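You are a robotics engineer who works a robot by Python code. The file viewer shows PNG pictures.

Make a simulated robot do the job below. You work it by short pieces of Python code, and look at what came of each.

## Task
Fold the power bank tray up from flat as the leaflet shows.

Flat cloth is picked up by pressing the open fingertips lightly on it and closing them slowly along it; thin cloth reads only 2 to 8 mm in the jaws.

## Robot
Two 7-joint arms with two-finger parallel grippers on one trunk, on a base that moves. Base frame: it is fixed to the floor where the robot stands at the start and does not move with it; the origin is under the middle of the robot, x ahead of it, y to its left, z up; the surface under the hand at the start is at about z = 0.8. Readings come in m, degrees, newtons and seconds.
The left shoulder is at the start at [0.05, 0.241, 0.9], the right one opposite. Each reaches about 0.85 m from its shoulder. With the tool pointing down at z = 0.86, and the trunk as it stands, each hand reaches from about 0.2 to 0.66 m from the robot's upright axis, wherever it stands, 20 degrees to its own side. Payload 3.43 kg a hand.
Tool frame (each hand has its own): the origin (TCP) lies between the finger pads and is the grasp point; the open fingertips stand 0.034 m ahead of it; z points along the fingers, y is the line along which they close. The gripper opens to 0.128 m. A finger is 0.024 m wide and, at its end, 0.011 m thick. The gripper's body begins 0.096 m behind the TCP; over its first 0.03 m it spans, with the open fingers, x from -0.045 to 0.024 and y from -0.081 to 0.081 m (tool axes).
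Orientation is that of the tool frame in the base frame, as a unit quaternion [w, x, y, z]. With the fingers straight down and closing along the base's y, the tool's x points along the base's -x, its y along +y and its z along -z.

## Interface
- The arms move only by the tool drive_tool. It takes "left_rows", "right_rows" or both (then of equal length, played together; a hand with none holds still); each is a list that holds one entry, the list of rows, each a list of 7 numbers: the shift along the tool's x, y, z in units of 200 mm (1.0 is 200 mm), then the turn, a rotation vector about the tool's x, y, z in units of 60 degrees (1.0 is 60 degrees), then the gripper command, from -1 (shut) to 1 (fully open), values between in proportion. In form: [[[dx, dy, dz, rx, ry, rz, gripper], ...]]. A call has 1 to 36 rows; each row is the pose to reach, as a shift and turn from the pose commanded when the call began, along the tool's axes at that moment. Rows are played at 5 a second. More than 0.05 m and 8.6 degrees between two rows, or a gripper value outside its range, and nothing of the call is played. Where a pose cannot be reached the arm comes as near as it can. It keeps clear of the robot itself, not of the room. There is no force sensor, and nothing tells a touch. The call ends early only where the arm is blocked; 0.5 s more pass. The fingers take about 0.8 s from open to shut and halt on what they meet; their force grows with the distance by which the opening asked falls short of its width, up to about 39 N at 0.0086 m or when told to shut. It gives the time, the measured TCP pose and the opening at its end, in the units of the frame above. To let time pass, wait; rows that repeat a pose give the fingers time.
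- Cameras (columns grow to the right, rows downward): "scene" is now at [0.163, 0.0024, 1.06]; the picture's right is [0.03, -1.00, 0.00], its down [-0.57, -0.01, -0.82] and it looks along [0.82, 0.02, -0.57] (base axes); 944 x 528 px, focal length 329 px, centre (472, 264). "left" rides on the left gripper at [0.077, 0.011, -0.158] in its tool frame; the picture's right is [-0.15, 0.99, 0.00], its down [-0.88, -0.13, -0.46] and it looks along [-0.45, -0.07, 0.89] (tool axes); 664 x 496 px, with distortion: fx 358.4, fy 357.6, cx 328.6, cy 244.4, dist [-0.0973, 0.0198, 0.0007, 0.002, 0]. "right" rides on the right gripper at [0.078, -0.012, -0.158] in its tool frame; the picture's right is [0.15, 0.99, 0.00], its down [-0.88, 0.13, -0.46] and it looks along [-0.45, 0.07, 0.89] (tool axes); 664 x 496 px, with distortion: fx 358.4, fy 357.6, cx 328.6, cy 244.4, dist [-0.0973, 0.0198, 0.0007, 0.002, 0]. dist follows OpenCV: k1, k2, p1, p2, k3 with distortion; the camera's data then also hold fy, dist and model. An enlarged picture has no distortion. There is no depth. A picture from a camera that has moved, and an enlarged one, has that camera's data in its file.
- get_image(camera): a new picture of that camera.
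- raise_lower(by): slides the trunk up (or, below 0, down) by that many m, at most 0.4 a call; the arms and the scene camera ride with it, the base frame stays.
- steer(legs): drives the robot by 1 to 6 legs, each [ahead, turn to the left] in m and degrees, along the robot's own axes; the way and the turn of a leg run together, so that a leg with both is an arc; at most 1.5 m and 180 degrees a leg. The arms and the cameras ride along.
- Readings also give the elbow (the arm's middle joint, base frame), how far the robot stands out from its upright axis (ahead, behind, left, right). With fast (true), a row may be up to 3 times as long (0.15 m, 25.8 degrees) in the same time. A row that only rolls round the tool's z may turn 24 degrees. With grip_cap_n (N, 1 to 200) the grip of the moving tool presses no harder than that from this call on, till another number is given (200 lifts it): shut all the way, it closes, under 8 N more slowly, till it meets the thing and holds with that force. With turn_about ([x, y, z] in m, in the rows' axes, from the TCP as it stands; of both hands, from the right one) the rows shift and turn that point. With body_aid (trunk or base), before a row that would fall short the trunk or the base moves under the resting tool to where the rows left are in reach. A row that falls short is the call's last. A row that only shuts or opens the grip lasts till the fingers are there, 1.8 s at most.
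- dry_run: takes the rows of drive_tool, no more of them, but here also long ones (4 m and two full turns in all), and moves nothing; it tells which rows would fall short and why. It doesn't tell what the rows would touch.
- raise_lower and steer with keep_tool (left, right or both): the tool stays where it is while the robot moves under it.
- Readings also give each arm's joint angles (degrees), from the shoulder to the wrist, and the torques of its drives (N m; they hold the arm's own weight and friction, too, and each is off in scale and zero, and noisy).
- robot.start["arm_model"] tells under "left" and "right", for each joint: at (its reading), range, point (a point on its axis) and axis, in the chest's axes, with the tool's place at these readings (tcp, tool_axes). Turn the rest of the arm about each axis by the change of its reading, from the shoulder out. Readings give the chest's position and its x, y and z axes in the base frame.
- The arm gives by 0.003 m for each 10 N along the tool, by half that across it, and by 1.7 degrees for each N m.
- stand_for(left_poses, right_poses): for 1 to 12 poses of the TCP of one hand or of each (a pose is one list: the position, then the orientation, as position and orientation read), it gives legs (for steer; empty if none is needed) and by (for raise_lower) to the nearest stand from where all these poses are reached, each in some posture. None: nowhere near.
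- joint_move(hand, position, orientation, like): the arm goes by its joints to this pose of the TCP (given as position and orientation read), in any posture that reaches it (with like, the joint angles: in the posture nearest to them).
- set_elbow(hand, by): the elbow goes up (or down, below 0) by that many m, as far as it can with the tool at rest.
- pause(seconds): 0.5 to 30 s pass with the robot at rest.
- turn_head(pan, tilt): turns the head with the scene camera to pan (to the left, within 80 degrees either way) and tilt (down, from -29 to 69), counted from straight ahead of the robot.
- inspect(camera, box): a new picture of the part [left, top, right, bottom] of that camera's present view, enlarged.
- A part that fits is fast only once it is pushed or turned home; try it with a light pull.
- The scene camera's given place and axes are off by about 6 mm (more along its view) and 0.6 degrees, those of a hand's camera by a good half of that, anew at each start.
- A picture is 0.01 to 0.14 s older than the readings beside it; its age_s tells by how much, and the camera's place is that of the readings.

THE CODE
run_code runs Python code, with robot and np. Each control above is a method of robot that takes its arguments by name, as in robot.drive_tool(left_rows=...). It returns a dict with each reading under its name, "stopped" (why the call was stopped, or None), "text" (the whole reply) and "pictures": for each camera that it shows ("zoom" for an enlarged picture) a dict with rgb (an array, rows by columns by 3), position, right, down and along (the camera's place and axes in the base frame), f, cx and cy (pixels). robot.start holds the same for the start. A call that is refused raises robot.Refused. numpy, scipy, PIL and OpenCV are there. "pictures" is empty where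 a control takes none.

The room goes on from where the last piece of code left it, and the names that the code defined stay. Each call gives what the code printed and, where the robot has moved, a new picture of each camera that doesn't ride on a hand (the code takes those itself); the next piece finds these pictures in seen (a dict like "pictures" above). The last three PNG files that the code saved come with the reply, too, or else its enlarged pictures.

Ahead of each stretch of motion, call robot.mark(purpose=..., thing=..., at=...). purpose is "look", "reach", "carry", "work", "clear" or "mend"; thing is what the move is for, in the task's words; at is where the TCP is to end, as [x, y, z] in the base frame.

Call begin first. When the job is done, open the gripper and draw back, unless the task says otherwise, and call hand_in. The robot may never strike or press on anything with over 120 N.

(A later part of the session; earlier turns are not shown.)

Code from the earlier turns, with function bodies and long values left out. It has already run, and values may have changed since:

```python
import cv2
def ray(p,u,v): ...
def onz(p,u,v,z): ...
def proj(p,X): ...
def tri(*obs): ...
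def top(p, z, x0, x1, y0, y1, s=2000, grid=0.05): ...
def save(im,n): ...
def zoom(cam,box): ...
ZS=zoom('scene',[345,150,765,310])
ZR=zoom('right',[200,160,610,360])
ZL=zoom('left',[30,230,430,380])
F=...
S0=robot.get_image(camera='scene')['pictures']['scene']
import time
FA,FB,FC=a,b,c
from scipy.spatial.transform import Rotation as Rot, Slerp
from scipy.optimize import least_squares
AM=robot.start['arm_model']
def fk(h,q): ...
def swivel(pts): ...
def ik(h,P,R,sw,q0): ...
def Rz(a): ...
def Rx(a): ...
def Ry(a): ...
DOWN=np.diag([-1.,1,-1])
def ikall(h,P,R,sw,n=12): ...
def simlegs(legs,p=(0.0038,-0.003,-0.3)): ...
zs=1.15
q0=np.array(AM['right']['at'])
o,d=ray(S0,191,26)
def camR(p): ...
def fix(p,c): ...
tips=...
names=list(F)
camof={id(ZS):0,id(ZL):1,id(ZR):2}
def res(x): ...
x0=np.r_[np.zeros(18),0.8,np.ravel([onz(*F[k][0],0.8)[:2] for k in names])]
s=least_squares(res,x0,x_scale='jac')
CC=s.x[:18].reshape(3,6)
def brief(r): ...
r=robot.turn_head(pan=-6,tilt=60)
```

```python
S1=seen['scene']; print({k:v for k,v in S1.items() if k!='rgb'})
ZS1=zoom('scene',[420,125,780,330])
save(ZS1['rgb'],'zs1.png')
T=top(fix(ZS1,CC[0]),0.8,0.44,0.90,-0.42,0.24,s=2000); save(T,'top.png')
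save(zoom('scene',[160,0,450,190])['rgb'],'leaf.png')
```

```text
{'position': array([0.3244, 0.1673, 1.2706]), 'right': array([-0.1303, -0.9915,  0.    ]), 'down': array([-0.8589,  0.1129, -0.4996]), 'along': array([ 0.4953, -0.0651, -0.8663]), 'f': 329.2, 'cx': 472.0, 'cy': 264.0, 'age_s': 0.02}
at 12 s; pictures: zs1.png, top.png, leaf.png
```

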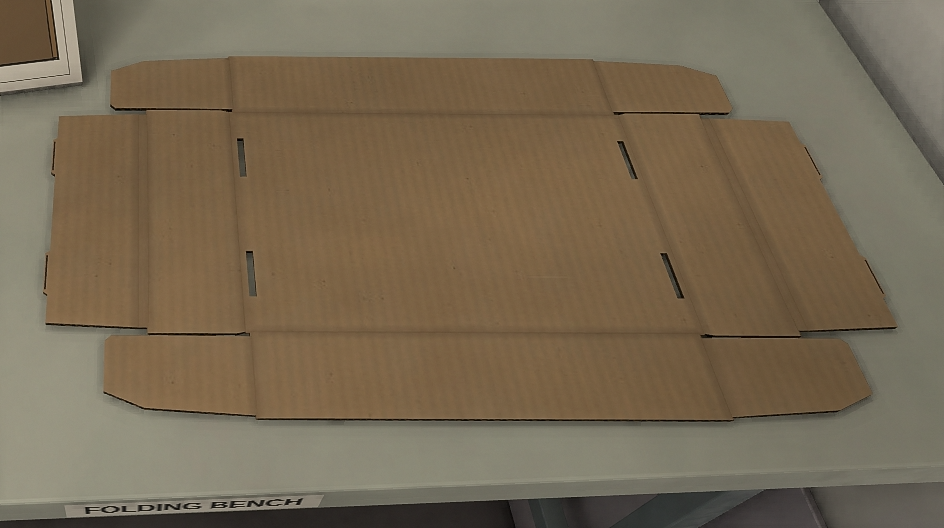

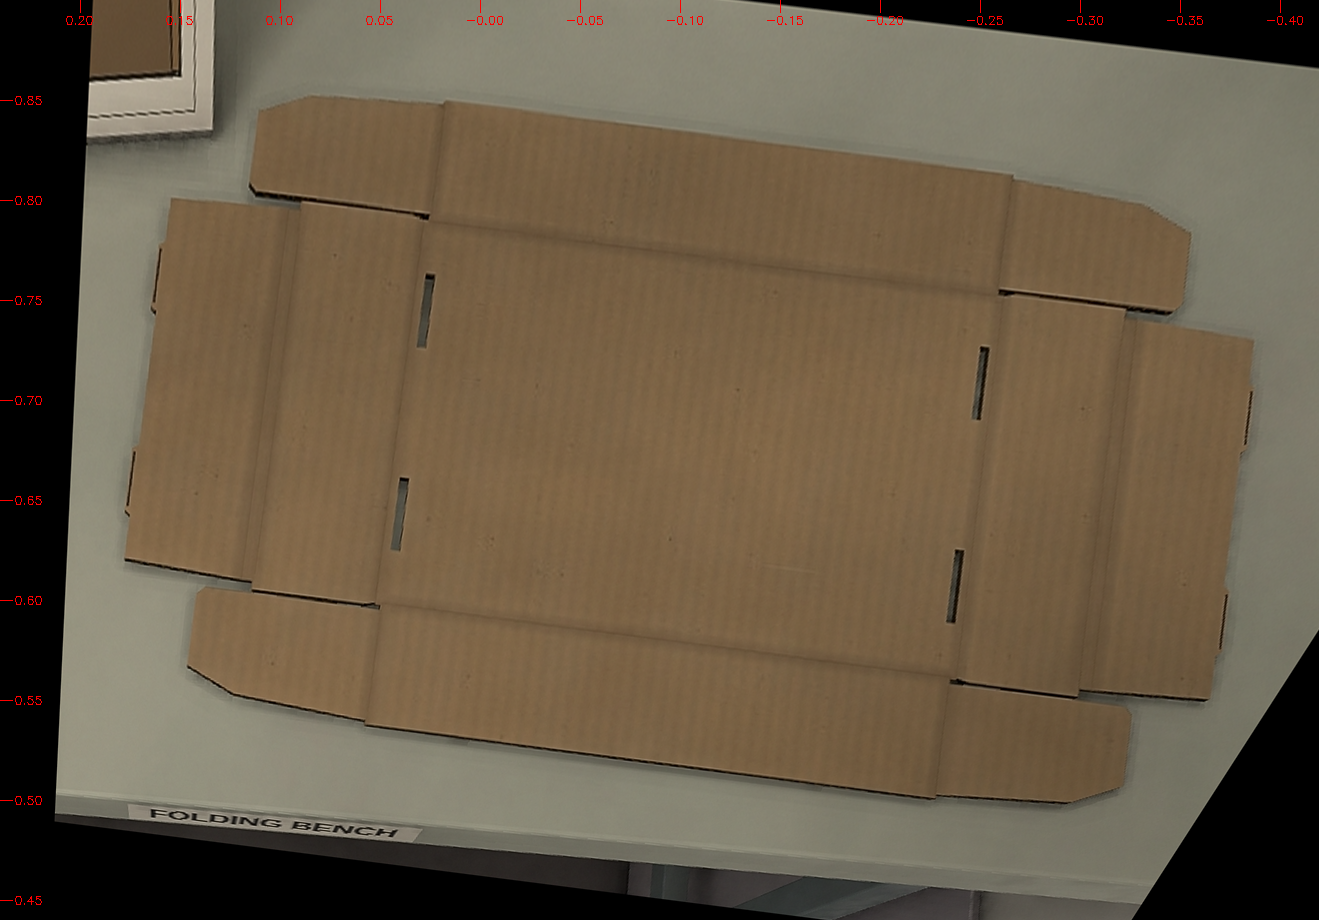

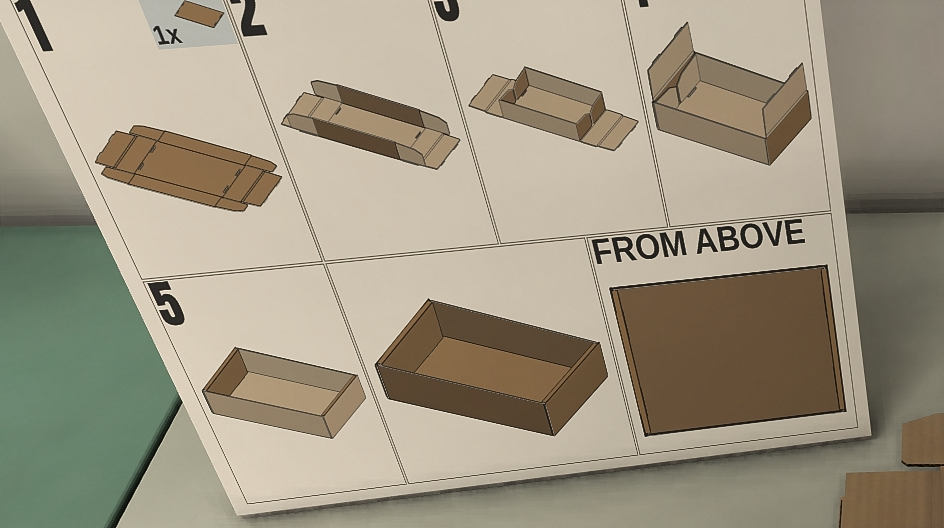

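```python
last=r
CH=np.array(last['chest position']); CA=np.array(last['chest axes']).T
def tochest(P,R): return CA.T@(np.array(P)-CH), CA.T@R
def q2R(q): return Rot.from_quat([q[1],q[2],q[3],q[0]]).as_matrix()
def R2q(R): x,y,z,w=Rot.from_matrix(R).as_quat(); return [w,x,y,z]
class Box:
    def __init__(s,x,y,a,z=0.797): s.c=np.array([x,y,z]); s.a=a; s.R=Rz(a)
    def P(s,u,v,h): return s.c+s.R@np.array([u,v,h])
    def inv(s,X): return s.R.T@(np.array(X)-s.c)
B0=Box(0.6753,-0.1046,-7.4); B1=Box(0.637,0.165,-4.5)
def tcp_from(point,R,local): return np.array(point)-R@np.array(local)
tests=[('left','grab',B0.P(0,0.07,0.003),B0.R@Rx(-25)@Rz(90)@DOWN,(0,0,0.034)),
('left','hold',B1.P(0,0.07,0.003),B1.R@Rx(-25)@Rz(90)@DOWN,(0,0,0.034)),
('right','near',B1.P(-0.093,-0.03,0.01),B1.R@Ry(-12)@Rz(90)@DOWN,(0,0,0.034)),
('right','far',B1.P(0.093,-0.03,0.003),B1.R@Ry(3)@Rz(90)@DOWN,(0,0,0.034)),
('right','ear',B1.P(-0.12,-0.21,0.02),B1.R@Rz(90)@DOWN,(0,0,0.034)),
('right','end',B1.P(0,-0.22,0.003),B1.R@Rz(180)@DOWN,(0,0,0.034)),
('right','endtop',B1.P(0,-0.16,0.14),B1.R@Rz(180)@DOWN,(0,0,0.034)),
]
for h,n,pt,R,loc in tests:
    P=tcp_from(pt,R,loc); print(h,n,P,R[:,2])
    for sw in (60,90,120):
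        print('   ',sw,[np.round(s).astype(int).tolist() for s in ikall(h,*tochest(P,R),sw,8)])
```

```text
left grab [ 0.6862 -0.0209  0.8308] [-0.0544 -0.4191 -0.9063]
    60 [[91, -16, -121, 45, 135, -51, 130], [91, -16, -121, 45, -45, 51, -50]]
    90 [[80, -13, -96, 45, -77, 61, -43], [80, -13, -96, 45, 103, -61, 137]]
    120 [[69, -14, -71, 45, 75, -73, 137], [69, -14, -71, 45, -105, 73, -43]]
left hold [0.6436 0.2491 0.8308] [-0.0332 -0.4213 -0.9063]
    60 [[104, 32, -128, 99, -60, 39, -48], [104, 32, -128, 99, 120, -39, 132]]
    90 [[78, 40, -93, 99, 95, -61, 141], [78, 40, -93, 99, -85, 61, -39]]
    120 [[51, 34, -56, 99, -104, 84, -41]]
right near [0.5349 0.1429 0.8403] [ 0.2073 -0.0163 -0.9781]
    60 [[108, 9, -121, 120, 79, -62, 25], [108, 9, -121, 120, -101, 62, -155]]
    90 [[83, 18, -99, 120, -113, 87, -163], [83, 18, -99, 120, 67, -87, 17]]
    120 [[56, 17, -75, 120, 50, -110, 3]]
right far [0.7291 0.1277 0.834 ] [-0.0522  0.0041 -0.9986]
    60 [[97, 3, -121, 59, 115, -70, -38], [97, 3, -121, 59, -65, 70, 142]]
    90 [[83, 7, -93, 59, -92, 85, 145], [83, 7, -93, 59, 88, -85, -35]]
    120 [[69, 4, -65, 59, -118, 99, 141], [69, 4, -65, 59, 62, -99, -39]]
right ear [ 0.5009 -0.0349  0.851 ] [ 0.  0. -1.]
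    60 [[120, 45, -138, 133, 89, -58, -7]]
    90 [[80, 57, -93, 133, -102, 85, 169], [80, 57, -93, 133, 78, -85, -11]]
    120 [[38, 47, -46, 133, 66, -112, -19], [38, 47, -46, 133, -114, 112, 161]]
right end [ 0.6197 -0.0543  0.834 ] [ 0.  0. -1.]
    60 []
    90 [[79, 49, -91, 106, 81, -83, -119], [79, 49, -91, 106, -99, 83, 61]]
    120 [[48, 41, -49, 106, 62, -107, -127], [48, 41, -49, 106, -118, 107, 53]]
right endtop [0.6244 0.0055 0.971 ] [ 0.  0. -1.]
    60 [[-55, 147, 56, 105, -64, 72, 61]]
    90 [[97, 40, -88, 105, -83, 95, 68]]
    120 []
at 12 s; pictures: none, as the robot has not moved
```

```python
cmd={h:[np.array(last[h+'_position']),q2R(last[h+'_orientation']),1.0] for h in ('left','right')}
def G(w): return float(np.clip(w/0.064-1,-1,1))
def meas(h,r=None):
    r=r or last; return np.array(r[h+'_position']),q2R(r[h+'_orientation'])
def torows(h,poses):
    P0,R0,_=cmd[h]
    return [[*map(float,R0.T@(P-P0)/0.2),*map(float,np.degrees(Rot.from_matrix(R0.T@R).as_rotvec())/60),float(g)] for P,R,g in poses]
def lerp(a,b,s):
    return [a[0]+(b[0]-a[0])*s, a[1]@Rot.from_rotvec(Rot.from_matrix(a[1].T@b[1]).as_rotvec()*s).as_matrix(), a[2]+(b[2]-a[2])*s]
def flow(start,ways,step=0.04,ang=7.5,n=None,rnd=0.012,ease=True):
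    # rows through way points, corners rounded a little, gentle start and stop
    W=[start]+list(ways); D=[]
    for a,b in zip(W,W[1:]):
        c=max(np.linalg.norm(b[0]-a[0])/step,np.degrees(Rot.from_matrix(a[1].T@b[1]).magnitude())/ang,abs(b[2]-a[2])/0.5,1e-6); D.append(c)
    S=np.r_[0,np.cumsum(D)]
    def at(s):
        s=min(max(s,0),S[-1]); i=min(np.searchsorted(S,s,side='right')-1,len(D)-1); return lerp(W[i],W[i+1],(s-S[i])/D[i])
    if n is None: n=int(np.ceil(S[-1]+(1.5 if ease else 0)))
    w=np.ones(n)
    if ease and n>=4: w[0]=0.5; w[-1]=0.35; w[-2]=0.75
    ss=np.cumsum(w)/w.sum()*S[-1]
    return [at(s) for s in ss]
def status(r=None):
    r=r or last
    print('t',r['t'],'stopped',r['stopped'])
    for h in ('left','right'):
        P,R=meas(h,r)
        print(' ',h,P,'err mm',np.round((P-cmd[h][0])*1000,1),'deg',np.round(np.degrees(Rot.from_matrix(R@cmd[h][1].T).as_rotvec()),2),'gap',r[h+'_finger_gap'],'\n      q',r[h+'_joint angles'],'tq',r[h+'_joint torques'],'elb',r[h+'_elbow'])
def pad(L,R):
    if L and R:
        n=max(len(L),len(R)); L=L+[L[-1]]*(n-len(L)); R=R+[R[-1]]*(n-len(R))
    return L,R
def args(L,R):
    a={}
    if L: a['left_rows']=[torows('left',L)]
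    if R: a['right_rows']=[torows('right',R)]
    return a
def dry(L=None,R=None):
    L,R=pad(L,R); return robot.dry_run(**args(L,R))['text']
def go(L=None,R=None,quiet=False,**kw):
    global last
    L,R=pad(L,R); last=robot.drive_tool(**args(L,R),**kw)
    if L: cmd['left']=list(L[-1])
    if R: cmd['right']=list(R[-1])
    if last['stopped']: print('STOPPED',last['text'])
    if not quiet: status()
    return last
def pose(point,R,local,g): return [tcp_from(point,R,local),R,g]
def holdpose(B,v,h,lean=25,w=0.09,u=0): return pose(B.P(u,v,h),B.R@Rx(-lean)@Rz(90)@DOWN,(-0.012,0,0.034),G(w))
pre=holdpose(B0,0.07,0.023)
Lr=flow(cmd['left'],[pre]); print(len(Lr)); d=dry(Lr); print(d)
```

```text
15
every row is in reach
at 12 s; pictures: scene
```

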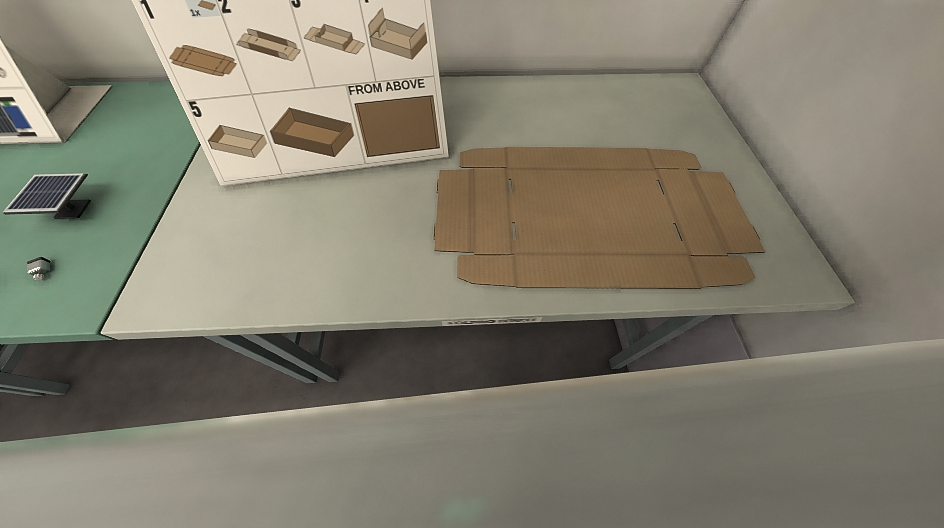

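```python
def cam(c): return robot.get_image(camera=c)['pictures'][c]
robot.mark(purpose='reach',thing='floor of the power bank tray',at=[float(x) for x in holdpose(B0,0.07,0.003)[0]])
go(L=Lr)
L1=cam('left'); R1=cam('right'); ZS2=zoom('scene',[420,125,780,330])
save(np.hstack([L1['rgb'],R1['rgb']]),'hands.png'); save(ZS2['rgb'],'zs2.png')
print(last['chest position'],last['robot x, y, heading'])
```

```text
t 15.1 stopped None
  left [ 0.6832 -0.0317  0.8577] err mm [-1.6  0.   1.8] deg [-0.02  0.36  0.01] gap 0.09 
      q [92.7, -16.4, -116.9, 45.0, -48.7, 54.3, -47.1] tq [17.01, 1.83, 3.95, -2.58, 0.15, -0.74, -0.04] elb [0.5324, 0.3047, 1.1525]
  right [ 0.6174 -0.0907  1.3083] err mm [0.  0.  0.1] deg [0. 0. 0.] gap 0.1281 
      q [157.0, -16.7, 141.1, 57.0, 29.0, 111.4, 158.0] tq [10.49, 1.25, -3.79, -3.59, 0.02, 0.01, 0.04] elb [0.3607, 0.0097, 1.4202]
[0.1859, 0.1793, 1.1477] [0.1843, 0.1812, -1.4]
at 15 s; pictures: scene, hands.png, zs2.png
```

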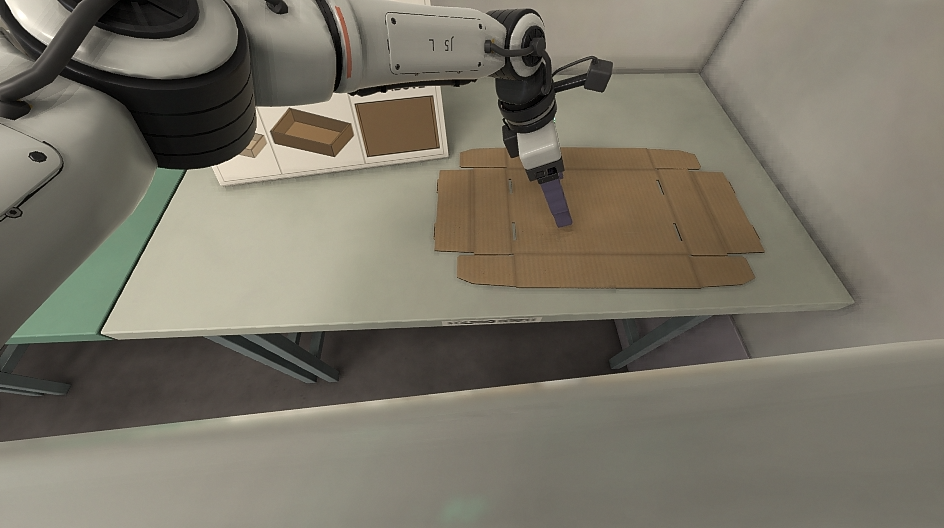

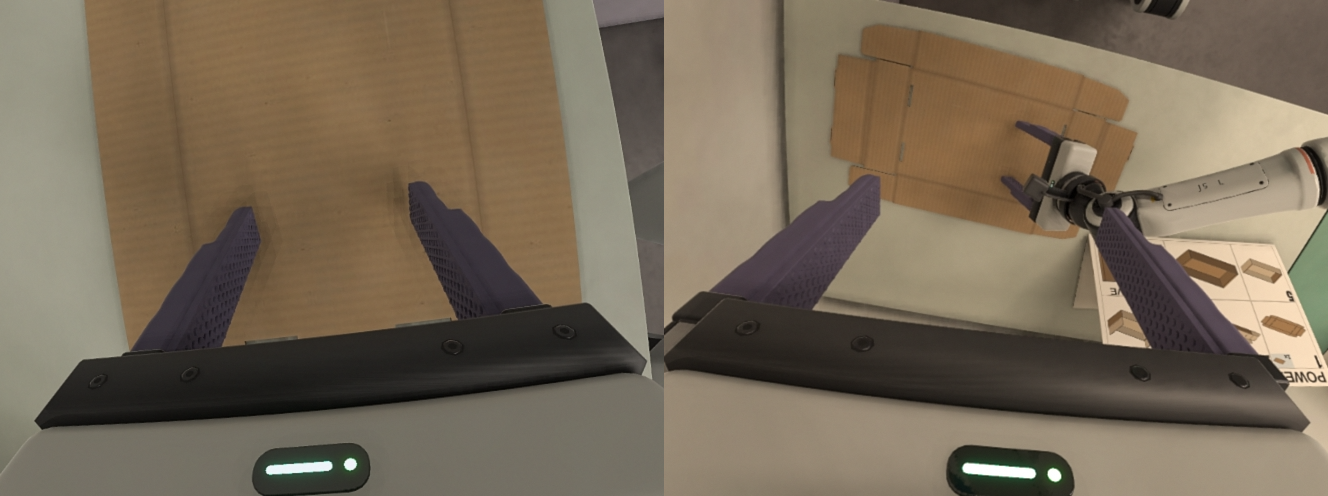

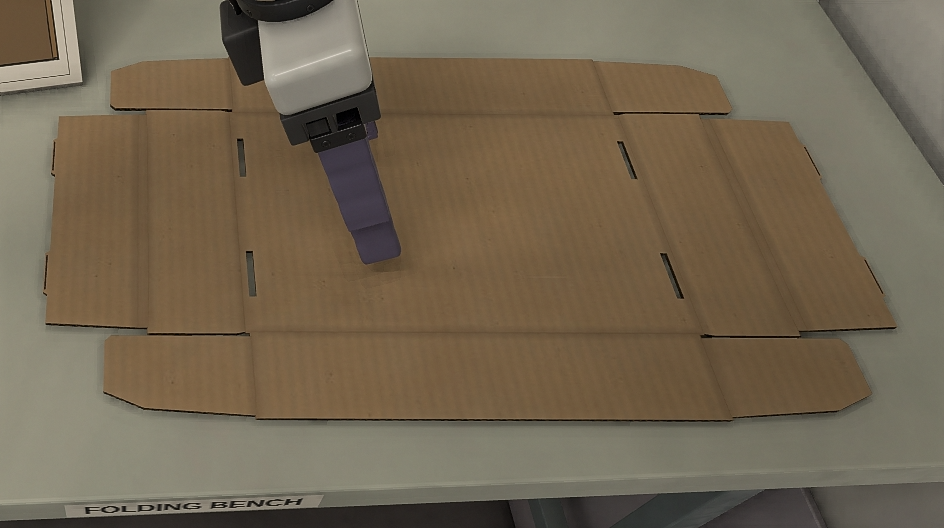

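```python
def btop(p,B,h,u0=-0.2,u1=0.2,v0=-0.32,v1=0.32,s=2000,grid=0.05):
    us=u1-np.arange(int((u1-u0)*s))/s; vs=v1-np.arange(int((v1-v0)*s))/s
    X=np.stack(np.broadcast_arrays(us[:,None],vs[None,:],h),-1)@B.R.T+B.c
    uv=proj(p,X).astype(np.float32)
    im=cv2.remap(p['rgb'],uv[...,0],uv[...,1],cv2.INTER_CUBIC).copy()
    if grid:
        for x in np.arange(np.ceil(u0/grid)*grid,u1,grid):
            r=int(round((u1-x)*s)); cv2.line(im,(0,r),(12,r),(255,0,0),1); cv2.putText(im,'%.2f'%x,(14,r+4),0,0.4,(255,0,0),1)
        for y in np.arange(np.ceil(v0/grid)*grid,v1,grid):
            c=int(round((v1-y)*s)); cv2.line(im,(c,0),(c,12),(255,0,0),1); cv2.putText(im,'%.2f'%y,(c-15,24),0,0.4,(255,0,0),1)
    return im
def edge(p,B,h,a,b,n=300,half=0.004,along=None):
    # colour step (card vs bench) along a->b in box coordinates (u,v); returns the point of the strongest step
    a=np.array(a,float);b=np.array(b,float); t=np.linspace(0,1,n); d=(b-a)/np.linalg.norm(b-a); nn=np.array([-d[1],d[0]])
    pts=a[None,None]+(b-a)[None,None]*t[:,None,None]+nn[None,None]*np.linspace(-half,half,15)[None,:,None]
    X=np.concatenate([pts,np.full(pts.shape[:2]+(1,),h)],-1)@B.R.T+B.c
    uv=proj(p,X).astype(np.float32); im=cv2.remap(p['rgb'],uv[...,0],uv[...,1],cv2.INTER_LINEAR).astype(float).mean(1)
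    f=im[:,0]-im[:,2]; from scipy.ndimage import gaussian_filter1d as gf
    g=np.abs(gf(f,4,order=1)); i=np.argmax(g[10:-10])+10
    return a+(b-a)*t[i]
for nm,p in (('scene',fix(ZS1,CC[0])),('left',L1),('leftfix',fix(L1,CC[1])),('right',R1)):
    for h in (0.003,):
        print(nm,h,[ (round(edge(p,B0,h,(-0.14,v),(-0.175,v))[0],4),round(edge(p,B0,h,(0.14,v),(0.175,v))[0],4)) for v in (-0.02,0.02,0.05)])
print(L1['position'],R1['position'])
ZL1=zoom('left',[190,150,470,280]); save(ZL1['rgb'],'zl.png')
```

```text
scene 0.003 [(np.float64(-0.157), np.float64(0.1573)), (np.float64(-0.157), np.float64(0.1578)), (np.float64(-0.157), np.float64(0.1576))]
left 0.003 [(np.float64(-0.1578), np.float64(0.1544)), (np.float64(-0.1578), np.float64(0.1542)), (np.float64(-0.1576), np.float64(0.1539))]
leftfix 0.003 [(np.float64(-0.1551), np.float64(0.1601)), (np.float64(-0.1551), np.float64(0.1599)), (np.float64(-0.155), np.float64(0.1597))]
right 0.003 [(np.float64(-0.1587), np.float64(0.1562)), (np.float64(-0.1586), np.float64(0.156)), (np.float64(-0.1591), np.float64(0.1559))]
[ 0.6726 -0.033   1.0323] [ 0.5401 -0.0998  1.4668]
at 15 s; pictures: zl.png
```

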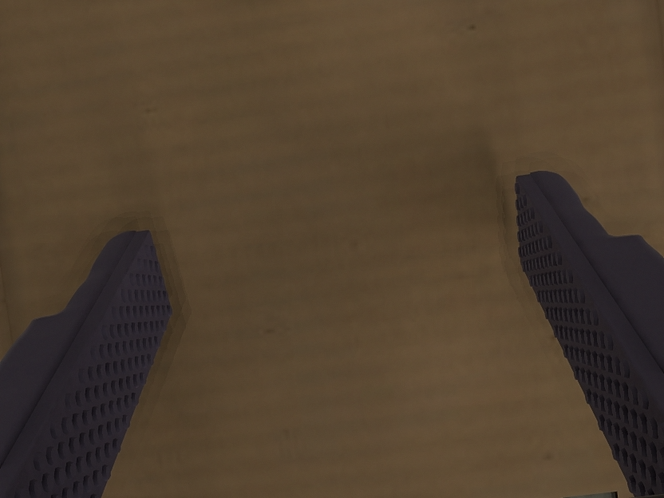

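```python
def resync(*hs):
    for h in hs: cmd[h][0],cmd[h][1]=meas(h)
def tipz(h,loc): P,R=meas(h); return P+R@np.array(loc)
def force(h,r0,r1):
    # rough outside force on the tool from the change of the joint torques (same posture)
    q=np.array(r1[h+'_joint angles']); J=np.zeros((3,7))
    for i in range(7):
        dq=np.zeros(7); dq[i]=0.01; a=fk(h,q+dq); b=fk(h,q-dq)
        J[:,i]=((a[0]+a[1][:,2]*0.034)-(b[0]+b[1][:,2]*0.034))/np.radians(0.02)
    dt=np.array(r1[h+'_joint torques'])-np.array(r0[h+'_joint torques'])
    w=np.array([1/.5,1/.4,1/.25,1/.25,1/.1,1/.1,1/.1])
    return CA@np.linalg.lstsq(J.T*w[:,None],-dt*w,rcond=None)[0]
resync('left'); r_free=last
tgt=holdpose(B0,0.07,0.0015)
go(L=[lerp(cmd['left'],tgt,s) for s in (0.45,0.75,0.9,1.0)])
print('tip',tipz('left',(-0.012,0.05,0.034)),tipz('left',(-0.012,-0.05,0.034)),'F',force('left',r_free,last))
save(zoom('left',[190,150,470,280])['rgb'],'zl.png'); save(zoom('scene',[520,190,620,250])['rgb'],'zs.png')
```

```text
t 16.0 stopped None
  left [ 0.6857 -0.0315  0.8393] err mm [0.9 0.2 4.9] deg [-0.48 -0.17  0.13] gap 0.0901 
      q [90.0, -17.0, -117.4, 43.0, -49.5, 53.2, -48.6] tq [10.29, 0.69, 1.25, -1.86, -0.79, -0.18, -0.17] elb [0.5297, 0.3052, 1.1379]
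  right [ 0.617  -0.0889  1.3094] err mm [-0.4  1.8  1.2] deg [0. 0. 0.] gap 0.1281 
      q [157.0, -16.7, 141.1, 57.0, 29.0, 111.4, 158.0] tq [11.01, 0.74, -3.75, -3.36, -0.02, -0.11, 0.02] elb [0.3601, 0.0111, 1.4198]
tip [ 0.6358 -0.0289  0.8032] [ 0.735  -0.0416  0.8036] F [-0.9295  2.0955 13.0155]
at 16 s; pictures: scene, zl.png, zs.png
```

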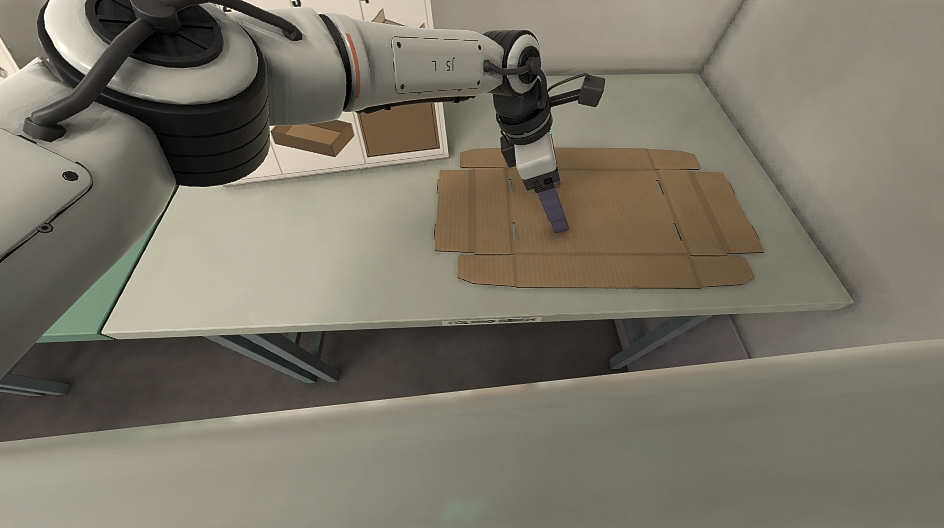

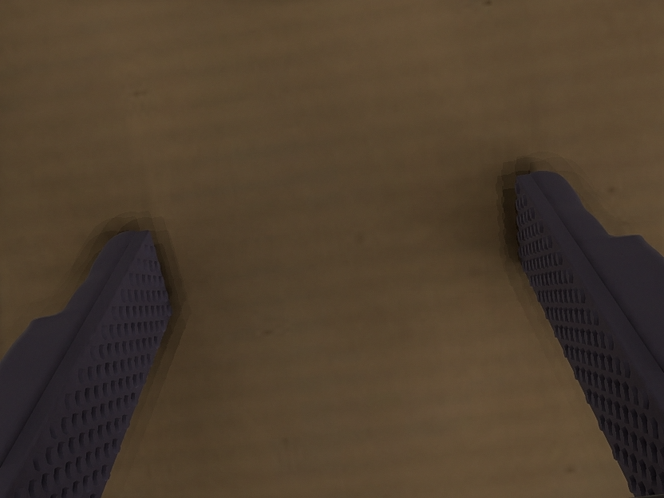

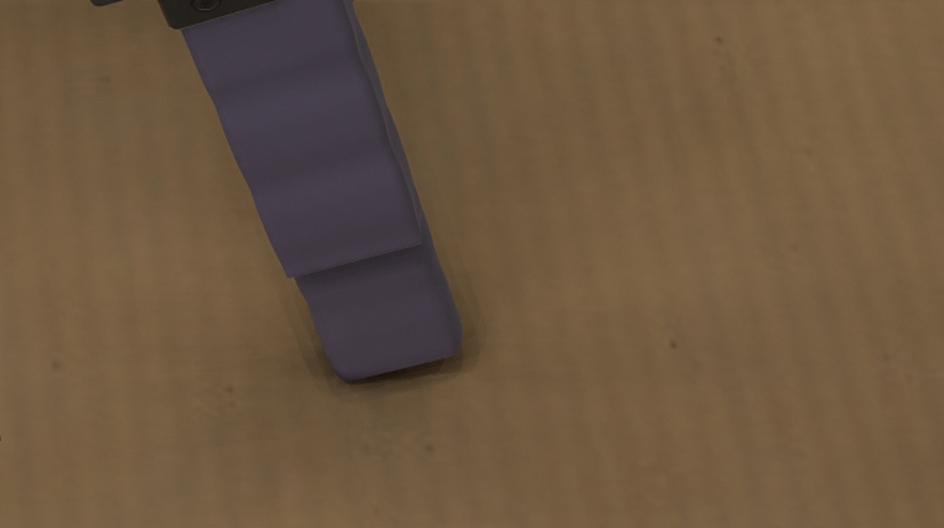

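```python
B0=Box(0.6753,-0.1046,-7.4,0.800); B1=Box(0.636,0.165,-4.5,0.800)
Bm=Box(0.645,-0.085,-5.5,0.800); Bn=Box(0.632,-0.02,-4.5,0.800)
ways=[holdpose(B,0.07,0.0003) for B in (Bm,Bn,B1)]
Lr=flow(cmd['left'],ways,step=0.025); print(len(Lr),dry(Lr))
robot.mark(purpose='carry',thing='power bank tray (flat blank)',at=[float(x) for x in ways[-1][0]])
go(L=Lr)
print('tip',tipz('left',(-0.012,0.05,0.034)),tipz('left',(-0.012,-0.05,0.034)))
```

```text
14 every row is in reach
t 19.2 stopped None
  left [0.6424 0.2357 0.8379] err mm [ 0.6 -2.6  1.7] deg [-0.78 -0.12  0.46] gap 0.0899 
      q [104.0, 31.2, -127.5, 98.7, -59.9, 38.5, -46.1] tq [9.98, 1.0, 0.43, -1.85, -1.43, 1.13, -0.23] elb [0.515, 0.5602, 1.202]
  right [ 0.6163 -0.091   1.3088] err mm [-1.1 -0.3  0.6] deg [0. 0. 0.] gap 0.1281 
      q [157.2, -16.7, 141.4, 57.3, 28.7, 111.1, 158.1] tq [10.06, 1.42, -3.8, -3.67, -0.03, 0.01, 0.06] elb [0.363, 0.0087, 1.4205]
tip [0.5924 0.2352 0.8019] [0.6921 0.2282 0.8022]
at 19 s; pictures: scene
```

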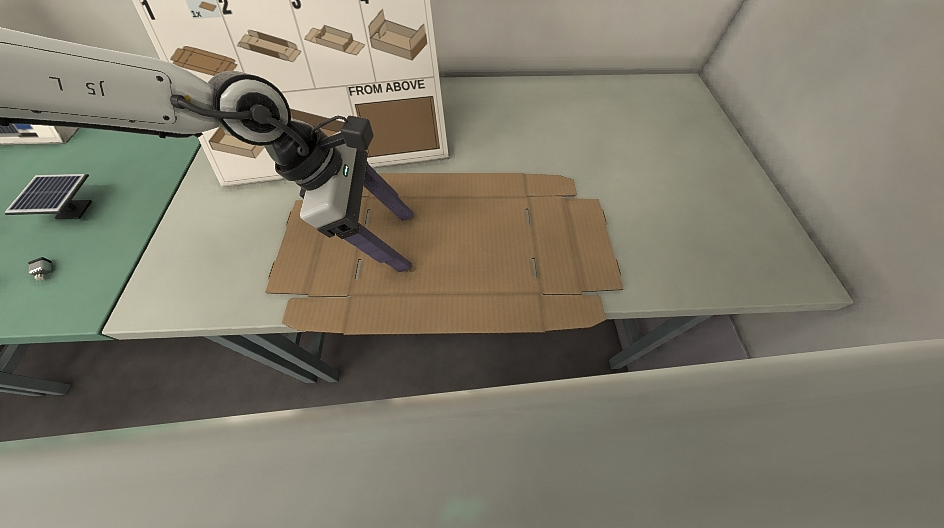

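```python
ZS3=zoom('scene',[255,150,635,360]); save(btop(fix(ZS3,CC[0]),B1,0.003),'top.png')
Rn=B1.R@Ry(-12)@Rz(90)@DOWN
pre=pose(B1.P(-0.165,-0.04,0.15),Rn,(0,0.064,0.034),1.0); print(pre[0])
robot.mark(purpose='reach',thing='near long wall of the tray',at=[float(x) for x in pose(B1.P(-0.156,-0.03,-0.01),Rn,(0,0.064,0.034),1.0)[0]])
try:
    last=robot.joint_move(hand='right',position=[float(x) for x in pre[0]],orientation=[float(x) for x in R2q(Rn)],like=[100,15,-105,120,70,-85,17])
    cmd['right']=pre; status()
except robot.Refused as e: print('refused',e)
```

```text
[0.5237 0.1337 0.9966]
refused it found no way there; nothing moved
at 19 s; pictures: scene, top.png
```

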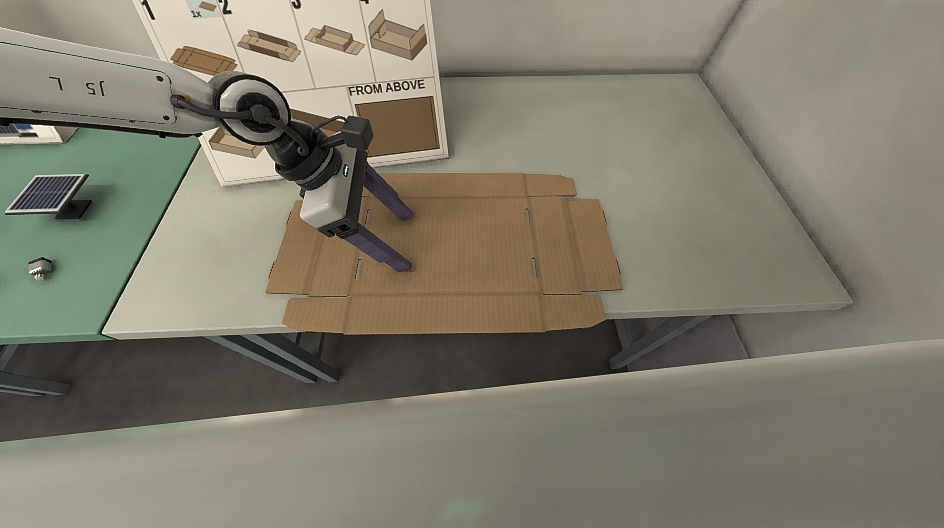

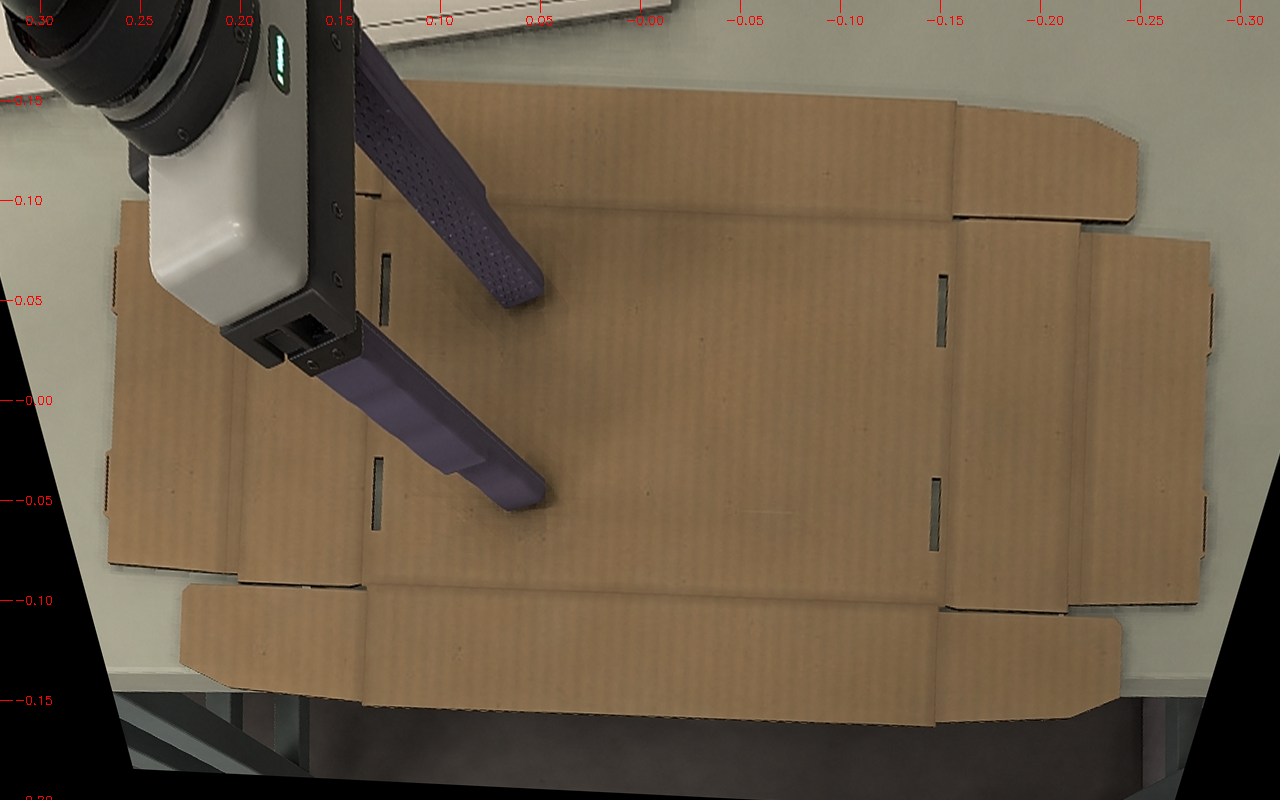

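```python
from scipy.optimize import minimize, differential_evolution
def mkfast(h):
    m=AM[h]; pts=np.array(m['point']); ax=np.array(m['axis']); ax/=np.linalg.norm(ax,axis=1)[:,None]; at=np.array(m['at']); tcp=np.array(m['tcp']); TA=np.array(m['tool_axes']).T
    K=np.array([[[0,-a[2],a[1]],[a[2],0,-a[0]],[-a[1],a[0],0]] for a in ax]); K2=K@K
    def f(Q):
        Q=np.atleast_2d(Q); n=len(Q); R=np.tile(np.eye(3),(n,1,1)); t=np.zeros((n,3)); out=[]
        for i in range(7):
            out.append(R@pts[i]+t); a=np.radians(Q[:,i]-at[i])
            Ri=np.eye(3)+np.sin(a)[:,None,None]*K[i]+(1-np.cos(a))[:,None,None]*K2[i]
            t=t+np.einsum('nij,nj->ni',R,pts[i]-Ri@pts[i]); R=R@Ri
        return R@tcp+t,R@TA,np.stack(out,1)
    return f
FKR=mkfast('right'); FKL=mkfast('left')
q0=np.array(last['right_joint angles']); lo,hi=np.array(AM['right']['range']).T
def seg(qa,qb,n=15):
    p,R,pts=FKR(qa+(qb-qa)*np.linspace(0,1,n)[:,None]); a,b=p[0],p[-1]
    t=np.clip((p-a)@(b-a)/max((b-a)@(b-a),1e-6),0,1); dev=np.linalg.norm(p-a-t[:,None]*(b-a),axis=1).max()
    L=np.linalg.norm(np.diff(p,axis=0),axis=1).sum()
    ang=np.arccos(np.clip((np.einsum('nij,nij->n',R[1:],R[:-1])-1)/2,-1,1)).sum()
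    sink=min(a[2],b[2])-p[:,2].min()
    al=np.concatenate([p[:,None],pts[:,3:]],1)
    pen=max(0,dev-0.15)+max(0,sink-0.03)+max(0,-0.5-al[...,1].min())+max(0,-0.22-al[...,2].min())+max(0,0.3-min(p[:,0].min(),pts[:,5,0].min()))+max(0,al[...,1].max()+0.02)
    return L,ang,dev,pen
best={}
for nm,th,guess in (('neg',90,[100,15,-105,120,70,-85,17]),('pos',-90,[100,15,-105,120,-110,85,17])):
  for Pt in ((0.53,0.1,1.0),(0.58,0.0,1.0)):
    Rt=B1.R@Ry(-12)@Rz(th)@DOWN
    for sw in (90,110):
        qt,e=ik('right',*tochest(Pt,Rt),sw,np.array(guess,float))
        if e>0.005: continue
        def cost(qm):
            a=seg(q0,qm);b=seg(qm,qt); return a[0]+b[0]+0.1*(a[1]+b[1])+30*(a[3]+b[3])
        s=differential_evolution(cost,list(zip(lo+8,hi-8)),maxiter=60,popsize=8,seed=1,polish=False,tol=1e-3)
        p,R,pts=FKR(s.x)
        print(nm,Pt,sw,np.round(qt),'direct',np.round(seg(q0,qt),2),'\n    via',np.round(s.x),p[0],R[0][:,2],np.round(seg(q0,s.x),2),np.round(seg(s.x,qt),2))
        best[(nm,Pt,sw)]=(s.x,qt)
```

```text
neg (0.53, 0.1, 1.0) 90 [ 98.  27. -80. 126.  92. -99.  12.] direct [2.45 6.74 0.67 1.21] 
    via [102.   1. 114.  10.  54. -83.  -1.] [ 0.6527 -0.2598  0.3393] [0.0161 0.1684 0.9856] [0.68 4.23 0.18 0.03] [0.98 3.83 0.19 0.06]
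neg (0.58, 0.0, 1.0) 90 [101.  47. -85. 124.  92. -95. -10.] direct [2.55 6.89 0.71 1.23] 
    via [ 67.   1. -62.  10.  41.  90.  45.] [ 0.6766 -0.1142 -0.0052] [0.2431 0.3572 0.9019] [0.97 3.91 0.27 0.12] [0.69 2.89 0.15 0.02]
neg (0.58, 0.0, 1.0) 110 [  78.   41.  -59.  124.   83. -113.  -10.] direct [2.36 7.   0.64 1.01] 
    via [ 93.  -0.  85.  11.  97. -76.  36.] [ 0.6952 -0.311   0.2686] [ 0.1581 -0.0827  0.984 ] [0.63 3.56 0.15 0.  ] [0.75 4.3  0.14 0.  ]
pos (0.53, 0.1, 1.0) 90 [ 98.  27. -80. 126. -88.  99.  12.] direct [1.54 3.56 0.48 0.69] 
    via [ 118.  -15.  137.   10. -110.  107.   57.] [ 0.4729 -0.2249  0.4196] [-0.5207 -0.4412  0.7309] [0.47 2.68 0.16 0.01] [0.88 4.62 0.15 0.03]
pos (0.58, 0.0, 1.0) 90 [101.  47. -85. 124. -88.  95. -10.] direct [1.66 3.74 0.51 0.76] 
    via [ 66. -15.  44.  10. -60. 107. -22.] [ 0.6018 -0.0739  0.0242] [-0.0466  0.2061  0.9774] [0.71 3.82 0.19 0.04] [0.53 3.2  0.14 0.  ]
pos (0.58, 0.0, 1.0) 110 [ 78.  41. -59. 124. -97. 113. -11.] direct [1.45 3.99 0.44 0.61] 
    via [ 97. -12. 102.  10. -63. 107.  57.] [ 0.5725 -0.3134  0.2366] [-0.3418 -0.608   0.7166] [0.38 2.66 0.15 0.  ] [0.71 4.42 0.15 0.  ]
at 19 s; pictures: none, as the robot has not moved
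```

```python
resync('right')
B=Box(0.6325,0.156,-6.5,0.800)
def nearpose(th,h=0.03,tilt=12,v=-0.03): 
    R=B.R@Ry(-tilt)@Rz(th)@DOWN; return pose(B.P(-0.16,v,h),R,(0,0.064*np.sign(th),0.034),1.0)
for th in (90,-90):
    Rr=flow(cmd['right'],[nearpose(th)]); print(th,len(Rr),dry(None,Rr)); print()
```

```text
90 14 right hand would fall short: row 2, 3, 4, 5, 6, 7, 8, 9, 10, 11, 12, 13, 14 (row 2: the arm would meet the robot's body; short by 0.028 m and 5.0 degrees; another posture of the arm reaches the last pose; with body_aid the robot looks for a place from which the rows are in reach)

-90 15 right hand would fall short: row 2, 3, 4, 5, 6, 7, 8, 9, 10, 11, 12, 13, 14, 15 (row 2: the arm would meet the robot's body; short by 0.021 m and 4.0 degrees; another posture of the arm reaches the last pose; with body_aid the robot looks for a place from which the rows are in reach)
at 19 s; pictures: scene
```

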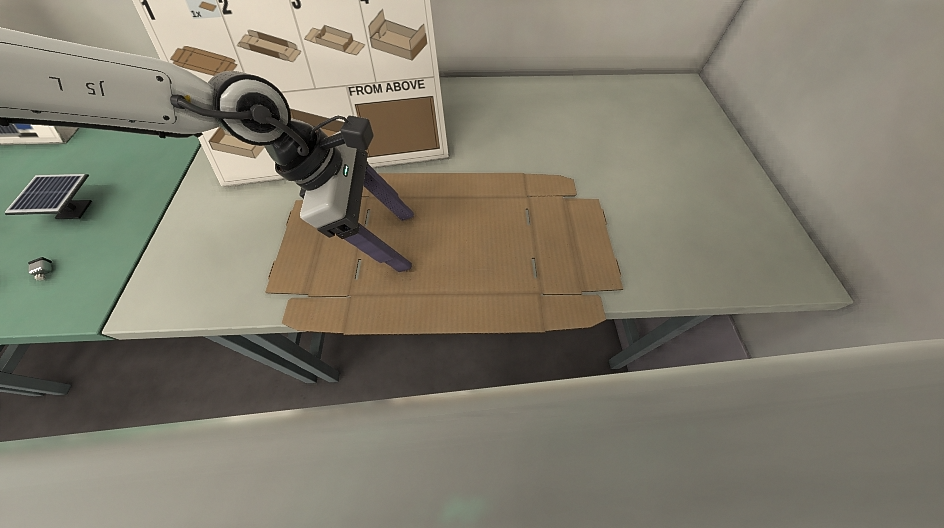

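```python
def fromchest(p,R=None): return (CH+CA@np.array(p)) if R is None else (CH+CA@np.array(p),CA@R)
import itertools
t0=time.time(); results=[]
for (x,y,z,pitch,th1) in itertools.product((0.6,0.7),(-0.27,-0.38),(0.0,-0.15),(0,30,55),(0,)):
    P,R=fromchest((x,y,z),Ry(-pitch)@Rz(th1)@DOWN)
    Rr=flow(cmd['right'],[[P,R,1.0],nearpose(90)],step=0.045,ang=8.2)
    if len(Rr)>36: continue
    tx=dry(None,Rr); results.append(((x,y,z,pitch,th1),len(Rr),tx)); print((x,y,z,pitch,th1),len(Rr),tx[:60].replace('right hand would fall short:',''),'|',tx[tx.find('('):][:90])
print(time.time()-t0)
```

```text
(0.6, -0.27, 0.0, 0, 0) 18  row 8, 9, 10, 11, 12, 13, 14, 1 | (row 8: the arm would meet the robot's body; short by 0.039 m and 7.0 degrees; another pos
(0.6, -0.27, 0.0, 30, 0) 18  row 4, 5, 6, 7, 8, 9, 10, 11, 1 | (row 4: the arm would meet the robot's body; short by 0.042 m and 5.0 degrees; another pos
(0.6, -0.27, 0.0, 55, 0) 20  row 3, 4, 5, 6, 7, 8, 9, 10, 11 | (row 3: the arm would meet the robot's body; short by 0.028 m and 7.0 degrees; another pos
(0.6, -0.27, -0.15, 0, 0) 20  row 6, 7, 8, 9, 10, 11, 12, 13, | (row 6: the arm would meet the robot's body; short by 0.043 m and 0.0 degrees; another pos
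(0.6, -0.27, -0.15, 30, 0) 20  row 3, 4, 5, 6, 7, 8, 9, 10, 11 | (row 3: the arm would meet the robot's body; short by 0.032 m and 3.0 degrees; another pos
(0.6, -0.27, -0.15, 55, 0) 21  row 2, 3, 4, 5, 6, 7, 8, 9, 10, | (row 2: the arm would meet the robot's body; short by 0.008 m and 1.0 degrees; another pos
(0.6, -0.38, 0.0, 0, 0) 19  row 10, 11, 12, 13, 14, 15, 16, | (row 10: the arm would meet the robot's body; short by 0.034 m and 6.0 degrees; another po
(0.6, -0.38, 0.0, 30, 0) 19  row 9, 10, 11, 12, 13, 14, 15,  | (row 9: the arm would meet the robot's body; short by 0.014 m and 2.0 degrees; another pos
(0.6, -0.38, 0.0, 55, 0) 20  row 10, 11, 12, 13, 14, 15, 16, | (row 10: the arm would meet the robot's body; short by 0.02 m and 4.0 degrees; another pos
(0.6, -0.38, -0.15, 0, 0) 21  row 12, 13, 14, 15, 16, 17, 18, | (row 12: the arm would meet the robot's body; short by 0.03 m and 6.0 degrees; another pos
(0.6, -0.38, -0.15, 30, 0) 21  row 11, 12, 13, 14, 15, 16, 17, | (row 11: the arm would meet the robot's body; short by 0.014 m and 3.0 degrees; another po
(0.6, -0.38, -0.15, 55, 0) 22  row 11, 12, 13, 14, 15, 16, 17, | (row 11: the arm would meet the robot's body; short by 0.008 m and 2.0 degrees; another po
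(0.7, -0.27, 0.0, 0, 0) 20  row 5, 6, 7, 8, 9, 10, 11, 12,  | (row 5: joint 6, 7 at its end (1 is at the shoulder); short by 0.035 m and 0.0 degrees; an
(0.7, -0.27, 0.0, 30, 0) 20  row 9, 10, 11, 12, 13, 14, 15,  | (row 9: the arm would meet the robot's body; short by 0.044 m and 7.0 degrees; another pos
(0.7, -0.27, 0.0, 55, 0) 20  row 4, 5, 6, 7, 8, 9, 10, 11, 1 | (row 4: the arm would meet the robot's body; short by 0.035 m and 6.0 degrees; another pos
(0.7, -0.27, -0.15, 0, 0) 22  row 8, 9, 10, 11, 13, 14, 15, 1 | (row 8: joint 7 at its end (1 is at the shoulder); short by 0.007 m and 0.0 degrees; anoth
(0.7, -0.27, -0.15, 30, 0) 22  row 5, 6, 7, 8, 9, 10, 11, 12,  | (row 5: the arm would meet the robot's body; short by 0.043 m and 3.0 degrees; another pos
(0.7, -0.27, -0.15, 55, 0) 22  row 3, 4, 5, 6, 7, 8, 9, 10, 11 | (row 3: the arm would meet the robot's body; short by 0.029 m and 4.0 degrees; another pos
(0.7, -0.38, 0.0, 0, 0) 22  row 5, 6, 7, 8, 9, 10, 13, 14,  | (row 5: joint 3, 6 at its end (1 is at the shoulder); short by 0.035 m and 0.0 degrees; an
(0.7, -0.38, 0.0, 30, 0) 22  row 12, 13, 14, 15, 16, 17, 18, | (row 12: the arm would meet the robot's body; short by 0.031 m and 5.0 degrees; another po
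(0.7, -0.38, 0.0, 55, 0) 22  row 11, 12, 13, 14, 15, 16, 17, | (row 11: the arm would meet the robot's body; short by 0.009 m and 2.0 degrees; another po
(0.7, -0.38, -0.15, 0, 0) 23  row 8, 9, 10, 11, 14, 15, 16, 1 | (row 8: joint 4 at its end (1 is at the shoulder); short by 0.017 m and 0.0 degrees; anoth
(0.7, -0.38, -0.15, 30, 0) 23  row 13, 14, 15, 16, 17, 18, 19, | (row 13: the arm would meet the robot's body; short by 0.005 m and 1.0 degrees; another po
(0.7, -0.38, -0.15, 55, 0) 23  row 13, 14, 15, 16, 17, 18, 19, | (row 13: the arm would meet the robot's body; short by 0.02 m and 4.0 degrees; another pos
8.084547996520996
at 19 s; pictures: scene
```

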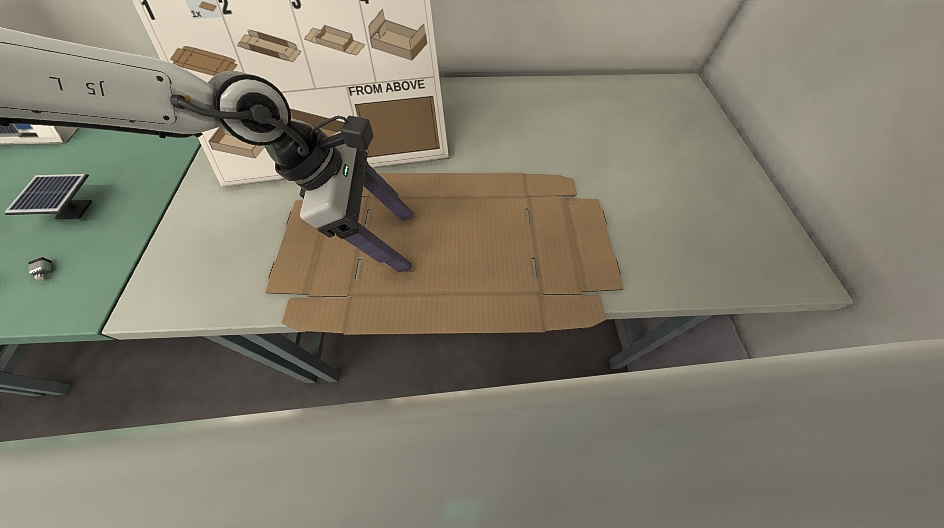

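```python
qt=np.array([90,18,-95,120,67,-87,17.]); pt,Rt,_=FKR(qt)
def cost1(qm,q0=q0):
    a=seg(q0,qm,21); p,R,pts=FKR(qm)
    rest=np.linalg.norm(p[0]-pt[0]); ang=Rot.from_matrix(R[0].T@Rt[0]).magnitude()
    return a[0]+rest+0.1*(a[1]+ang)+30*a[3]+0.001*np.abs(qm-qt).sum()
for seed in (1,2,3):
    s=differential_evolution(cost1,[(20,140),(5,70),(-120,-15),(20,135),(-40,140),(-105,-15),(-120,160)],maxiter=120,popsize=10,seed=seed,polish=False,tol=1e-4)
    p,R,pts=FKR(s.x); print(np.round(s.x),p[0],R[0][:,2],np.round(seg(q0,s.x,31),2),s.fun)
# with a first stretch of the arm that only pitches the tool forward
def cost2(x):
    qa=q0.copy(); qa[[0,1,3,5]]=x[7:11]; qa[2]=x[11]; qa[4]=x[12]; qa[6]=x[13]
    a=seg(q0,qa); return a[0]+0.1*a[1]+30*a[3]+cost1(x[:7],qa)
for seed in (1,2):
    s=differential_evolution(cost2,[(20,140),(5,70),(-120,-15),(20,135),(-40,140),(-105,-15),(-120,160),(60,165),(-5,40),(10,100),(-30,110),(60,140),(-30,100),(-100,165)],maxiter=150,popsize=6,seed=seed,polish=False,tol=1e-4)
    x=s.x; qa=q0.copy(); qa[[0,1,3,5]]=x[7:11]; qa[2]=x[11]; qa[4]=x[12]; qa[6]=x[13]
    pa,Ra,_=FKR(qa); p,R,pts=FKR(x[:7]); print(np.round(qa),pa[0],Ra[0][:,2],np.round(seg(q0,qa,31),2),'\n  ',np.round(x[:7]),p[0],R[0][:,2],np.round(seg(qa,x[:7],31),2),s.fun)
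```

```text
[130.   5. -15.  20. 140. -15.  96.] [ 0.5318 -0.2146  0.6744] [0.3687 0.22   0.9031] [0.95 3.58 0.3  0.17] 8.077392162054684
[131.   5. -15.  20. 140. -15. 104.] [ 0.5164 -0.2149  0.6851] [0.3482 0.2197 0.9113] [0.96 3.55 0.3  0.17] 8.076070167672972
[131.   5. -15.  20. 140. -15.  95.] [ 0.5232 -0.2147  0.6804] [0.3572 0.22   0.9077] [0.96 3.59 0.3  0.17] 8.077993742571364
[ 89.  -2. 140.  10.  25. -30.  58.] [ 0.8799 -0.2415  0.0324] [0.9362 0.0588 0.3466] [0.54 2.88 0.08 0.  ] 
   [ 73.   5. -15.  32.  67. -96.  17.] [ 0.6497 -0.0688 -0.1649] [ 0.0113  0.7703 -0.6375] [0.39 2.98 0.04 0.  ] 2.181791529230648
[101.  -5.  94.  11.  56.  51. 148.] [ 0.8165 -0.3505 -0.0175] [ 0.7023 -0.4535 -0.5487] [0.47 1.25 0.08 0.  ] 
   [ 64.   7. -15.  20. 139. -15. 139.] [ 0.8619 -0.2399 -0.1665] [0.9795 0.1996 0.0269] [0.28 1.27 0.08 0.  ] 2.1467610380102897
at 19 s; pictures: none, as the robot has not moved
```

```python
def seg2(qa,qb,n=15):
    Q=qa+(qb-qa)*np.linspace(0,1,n)[:,None]
    p,R,pts=FKR(Q); a,b=p[0],p[-1]
    t=np.clip((p-a)@(b-a)/max((b-a)@(b-a),1e-6),0,1); dev=np.linalg.norm(p-a-t[:,None]*(b-a),axis=1).max()
    L=np.linalg.norm(np.diff(p,axis=0),axis=1).sum()
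    ang=np.arccos(np.clip((np.einsum('nij,nij->n',R[1:],R[:-1])-1)/2,-1,1)).sum()
    sink=min(a[2],b[2])-p[:,2].min()
    al=np.concatenate([p[:,None],pts[:,3:]],1)
    pen=max(0,dev-0.13)+max(0,sink-0.025)+max(0,-0.47-al[...,1].min())+max(0,-0.17-p[:,2].min())+max(0,al[...,1].max()+0.13)+max(0,p[:,0].max()-0.77)
    return L,ang,dev,pen
def cost3(x):
    qa,qb=x[:7],x[7:]; a=seg2(q0,qa); b=seg2(qa,qb); p,R,_=FKR(qb)
    return a[0]+b[0]+np.linalg.norm(p[0]-pt[0])+0.12*(a[1]+b[1]+Rot.from_matrix(R[0].T@Rt[0]).magnitude())+30*(a[3]+b[3])+0.001*np.abs(qb-qt).sum()
bnds=[(60,165),(3,40),(0,140),(8,100),(-40,140),(-100,110),(-100,165),(30,130),(12,70),(-120,-30),(25,135),(0,140),(-105,-30),(-90,100)]
sol=[]
for seed in (1,2,3):
    s=differential_evolution(cost3,bnds,maxiter=260,popsize=5,seed=seed,polish=False,tol=1e-5)
    qa,qb=s.x[:7],s.x[7:]; pa,Ra,_=FKR(qa); p,R,pts=FKR(qb); sol.append(s)
    print(np.round(qa),pa[0],Ra[0][:,2],np.round(seg2(q0,qa,31),2),'\n  ',np.round(qb),p[0],R[0][:,2],np.round(seg2(qa,qb,31),2),s.fun)
```

```text
[ 97.   5.  74.  13.  96. -63.  23.] [ 0.7161 -0.3474  0.3154] [0.3111 0.0384 0.9496] [0.63 3.71 0.13 0.  ] 
   [ 77.  24. -31.  83.  65. -96.  17.] [ 0.6193 -0.132  -0.001 ] [ 0.4961  0.4663 -0.7324] [0.44 2.92 0.06 0.  ] 2.501511172831041
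[100.   5.  83.  14.  83. -62.  35.] [ 0.7147 -0.3496  0.3365] [0.329  0.0584 0.9425] [0.62 3.6  0.12 0.  ] 
   [  83.   21.  -31.   72.   68. -102.   14.] [ 0.6219 -0.1389  0.0172] [ 0.4026  0.4762 -0.7817] [0.44 2.99 0.06 0.  ] 2.5121611114369418
[ 97.   6.  67.   9. 106. -63.  31.] [ 0.7164 -0.3494  0.3115] [0.3022 0.005  0.9532] [0.63 3.6  0.13 0.  ] 
   [ 72.  25. -30.  85.  66. -96.  17.] [ 0.6115 -0.1313 -0.0342] [ 0.4528  0.4805 -0.751 ] [0.46 3.04 0.05 0.  ] 2.5038458850370207
at 19 s; pictures: none, as the robot has not moved
```

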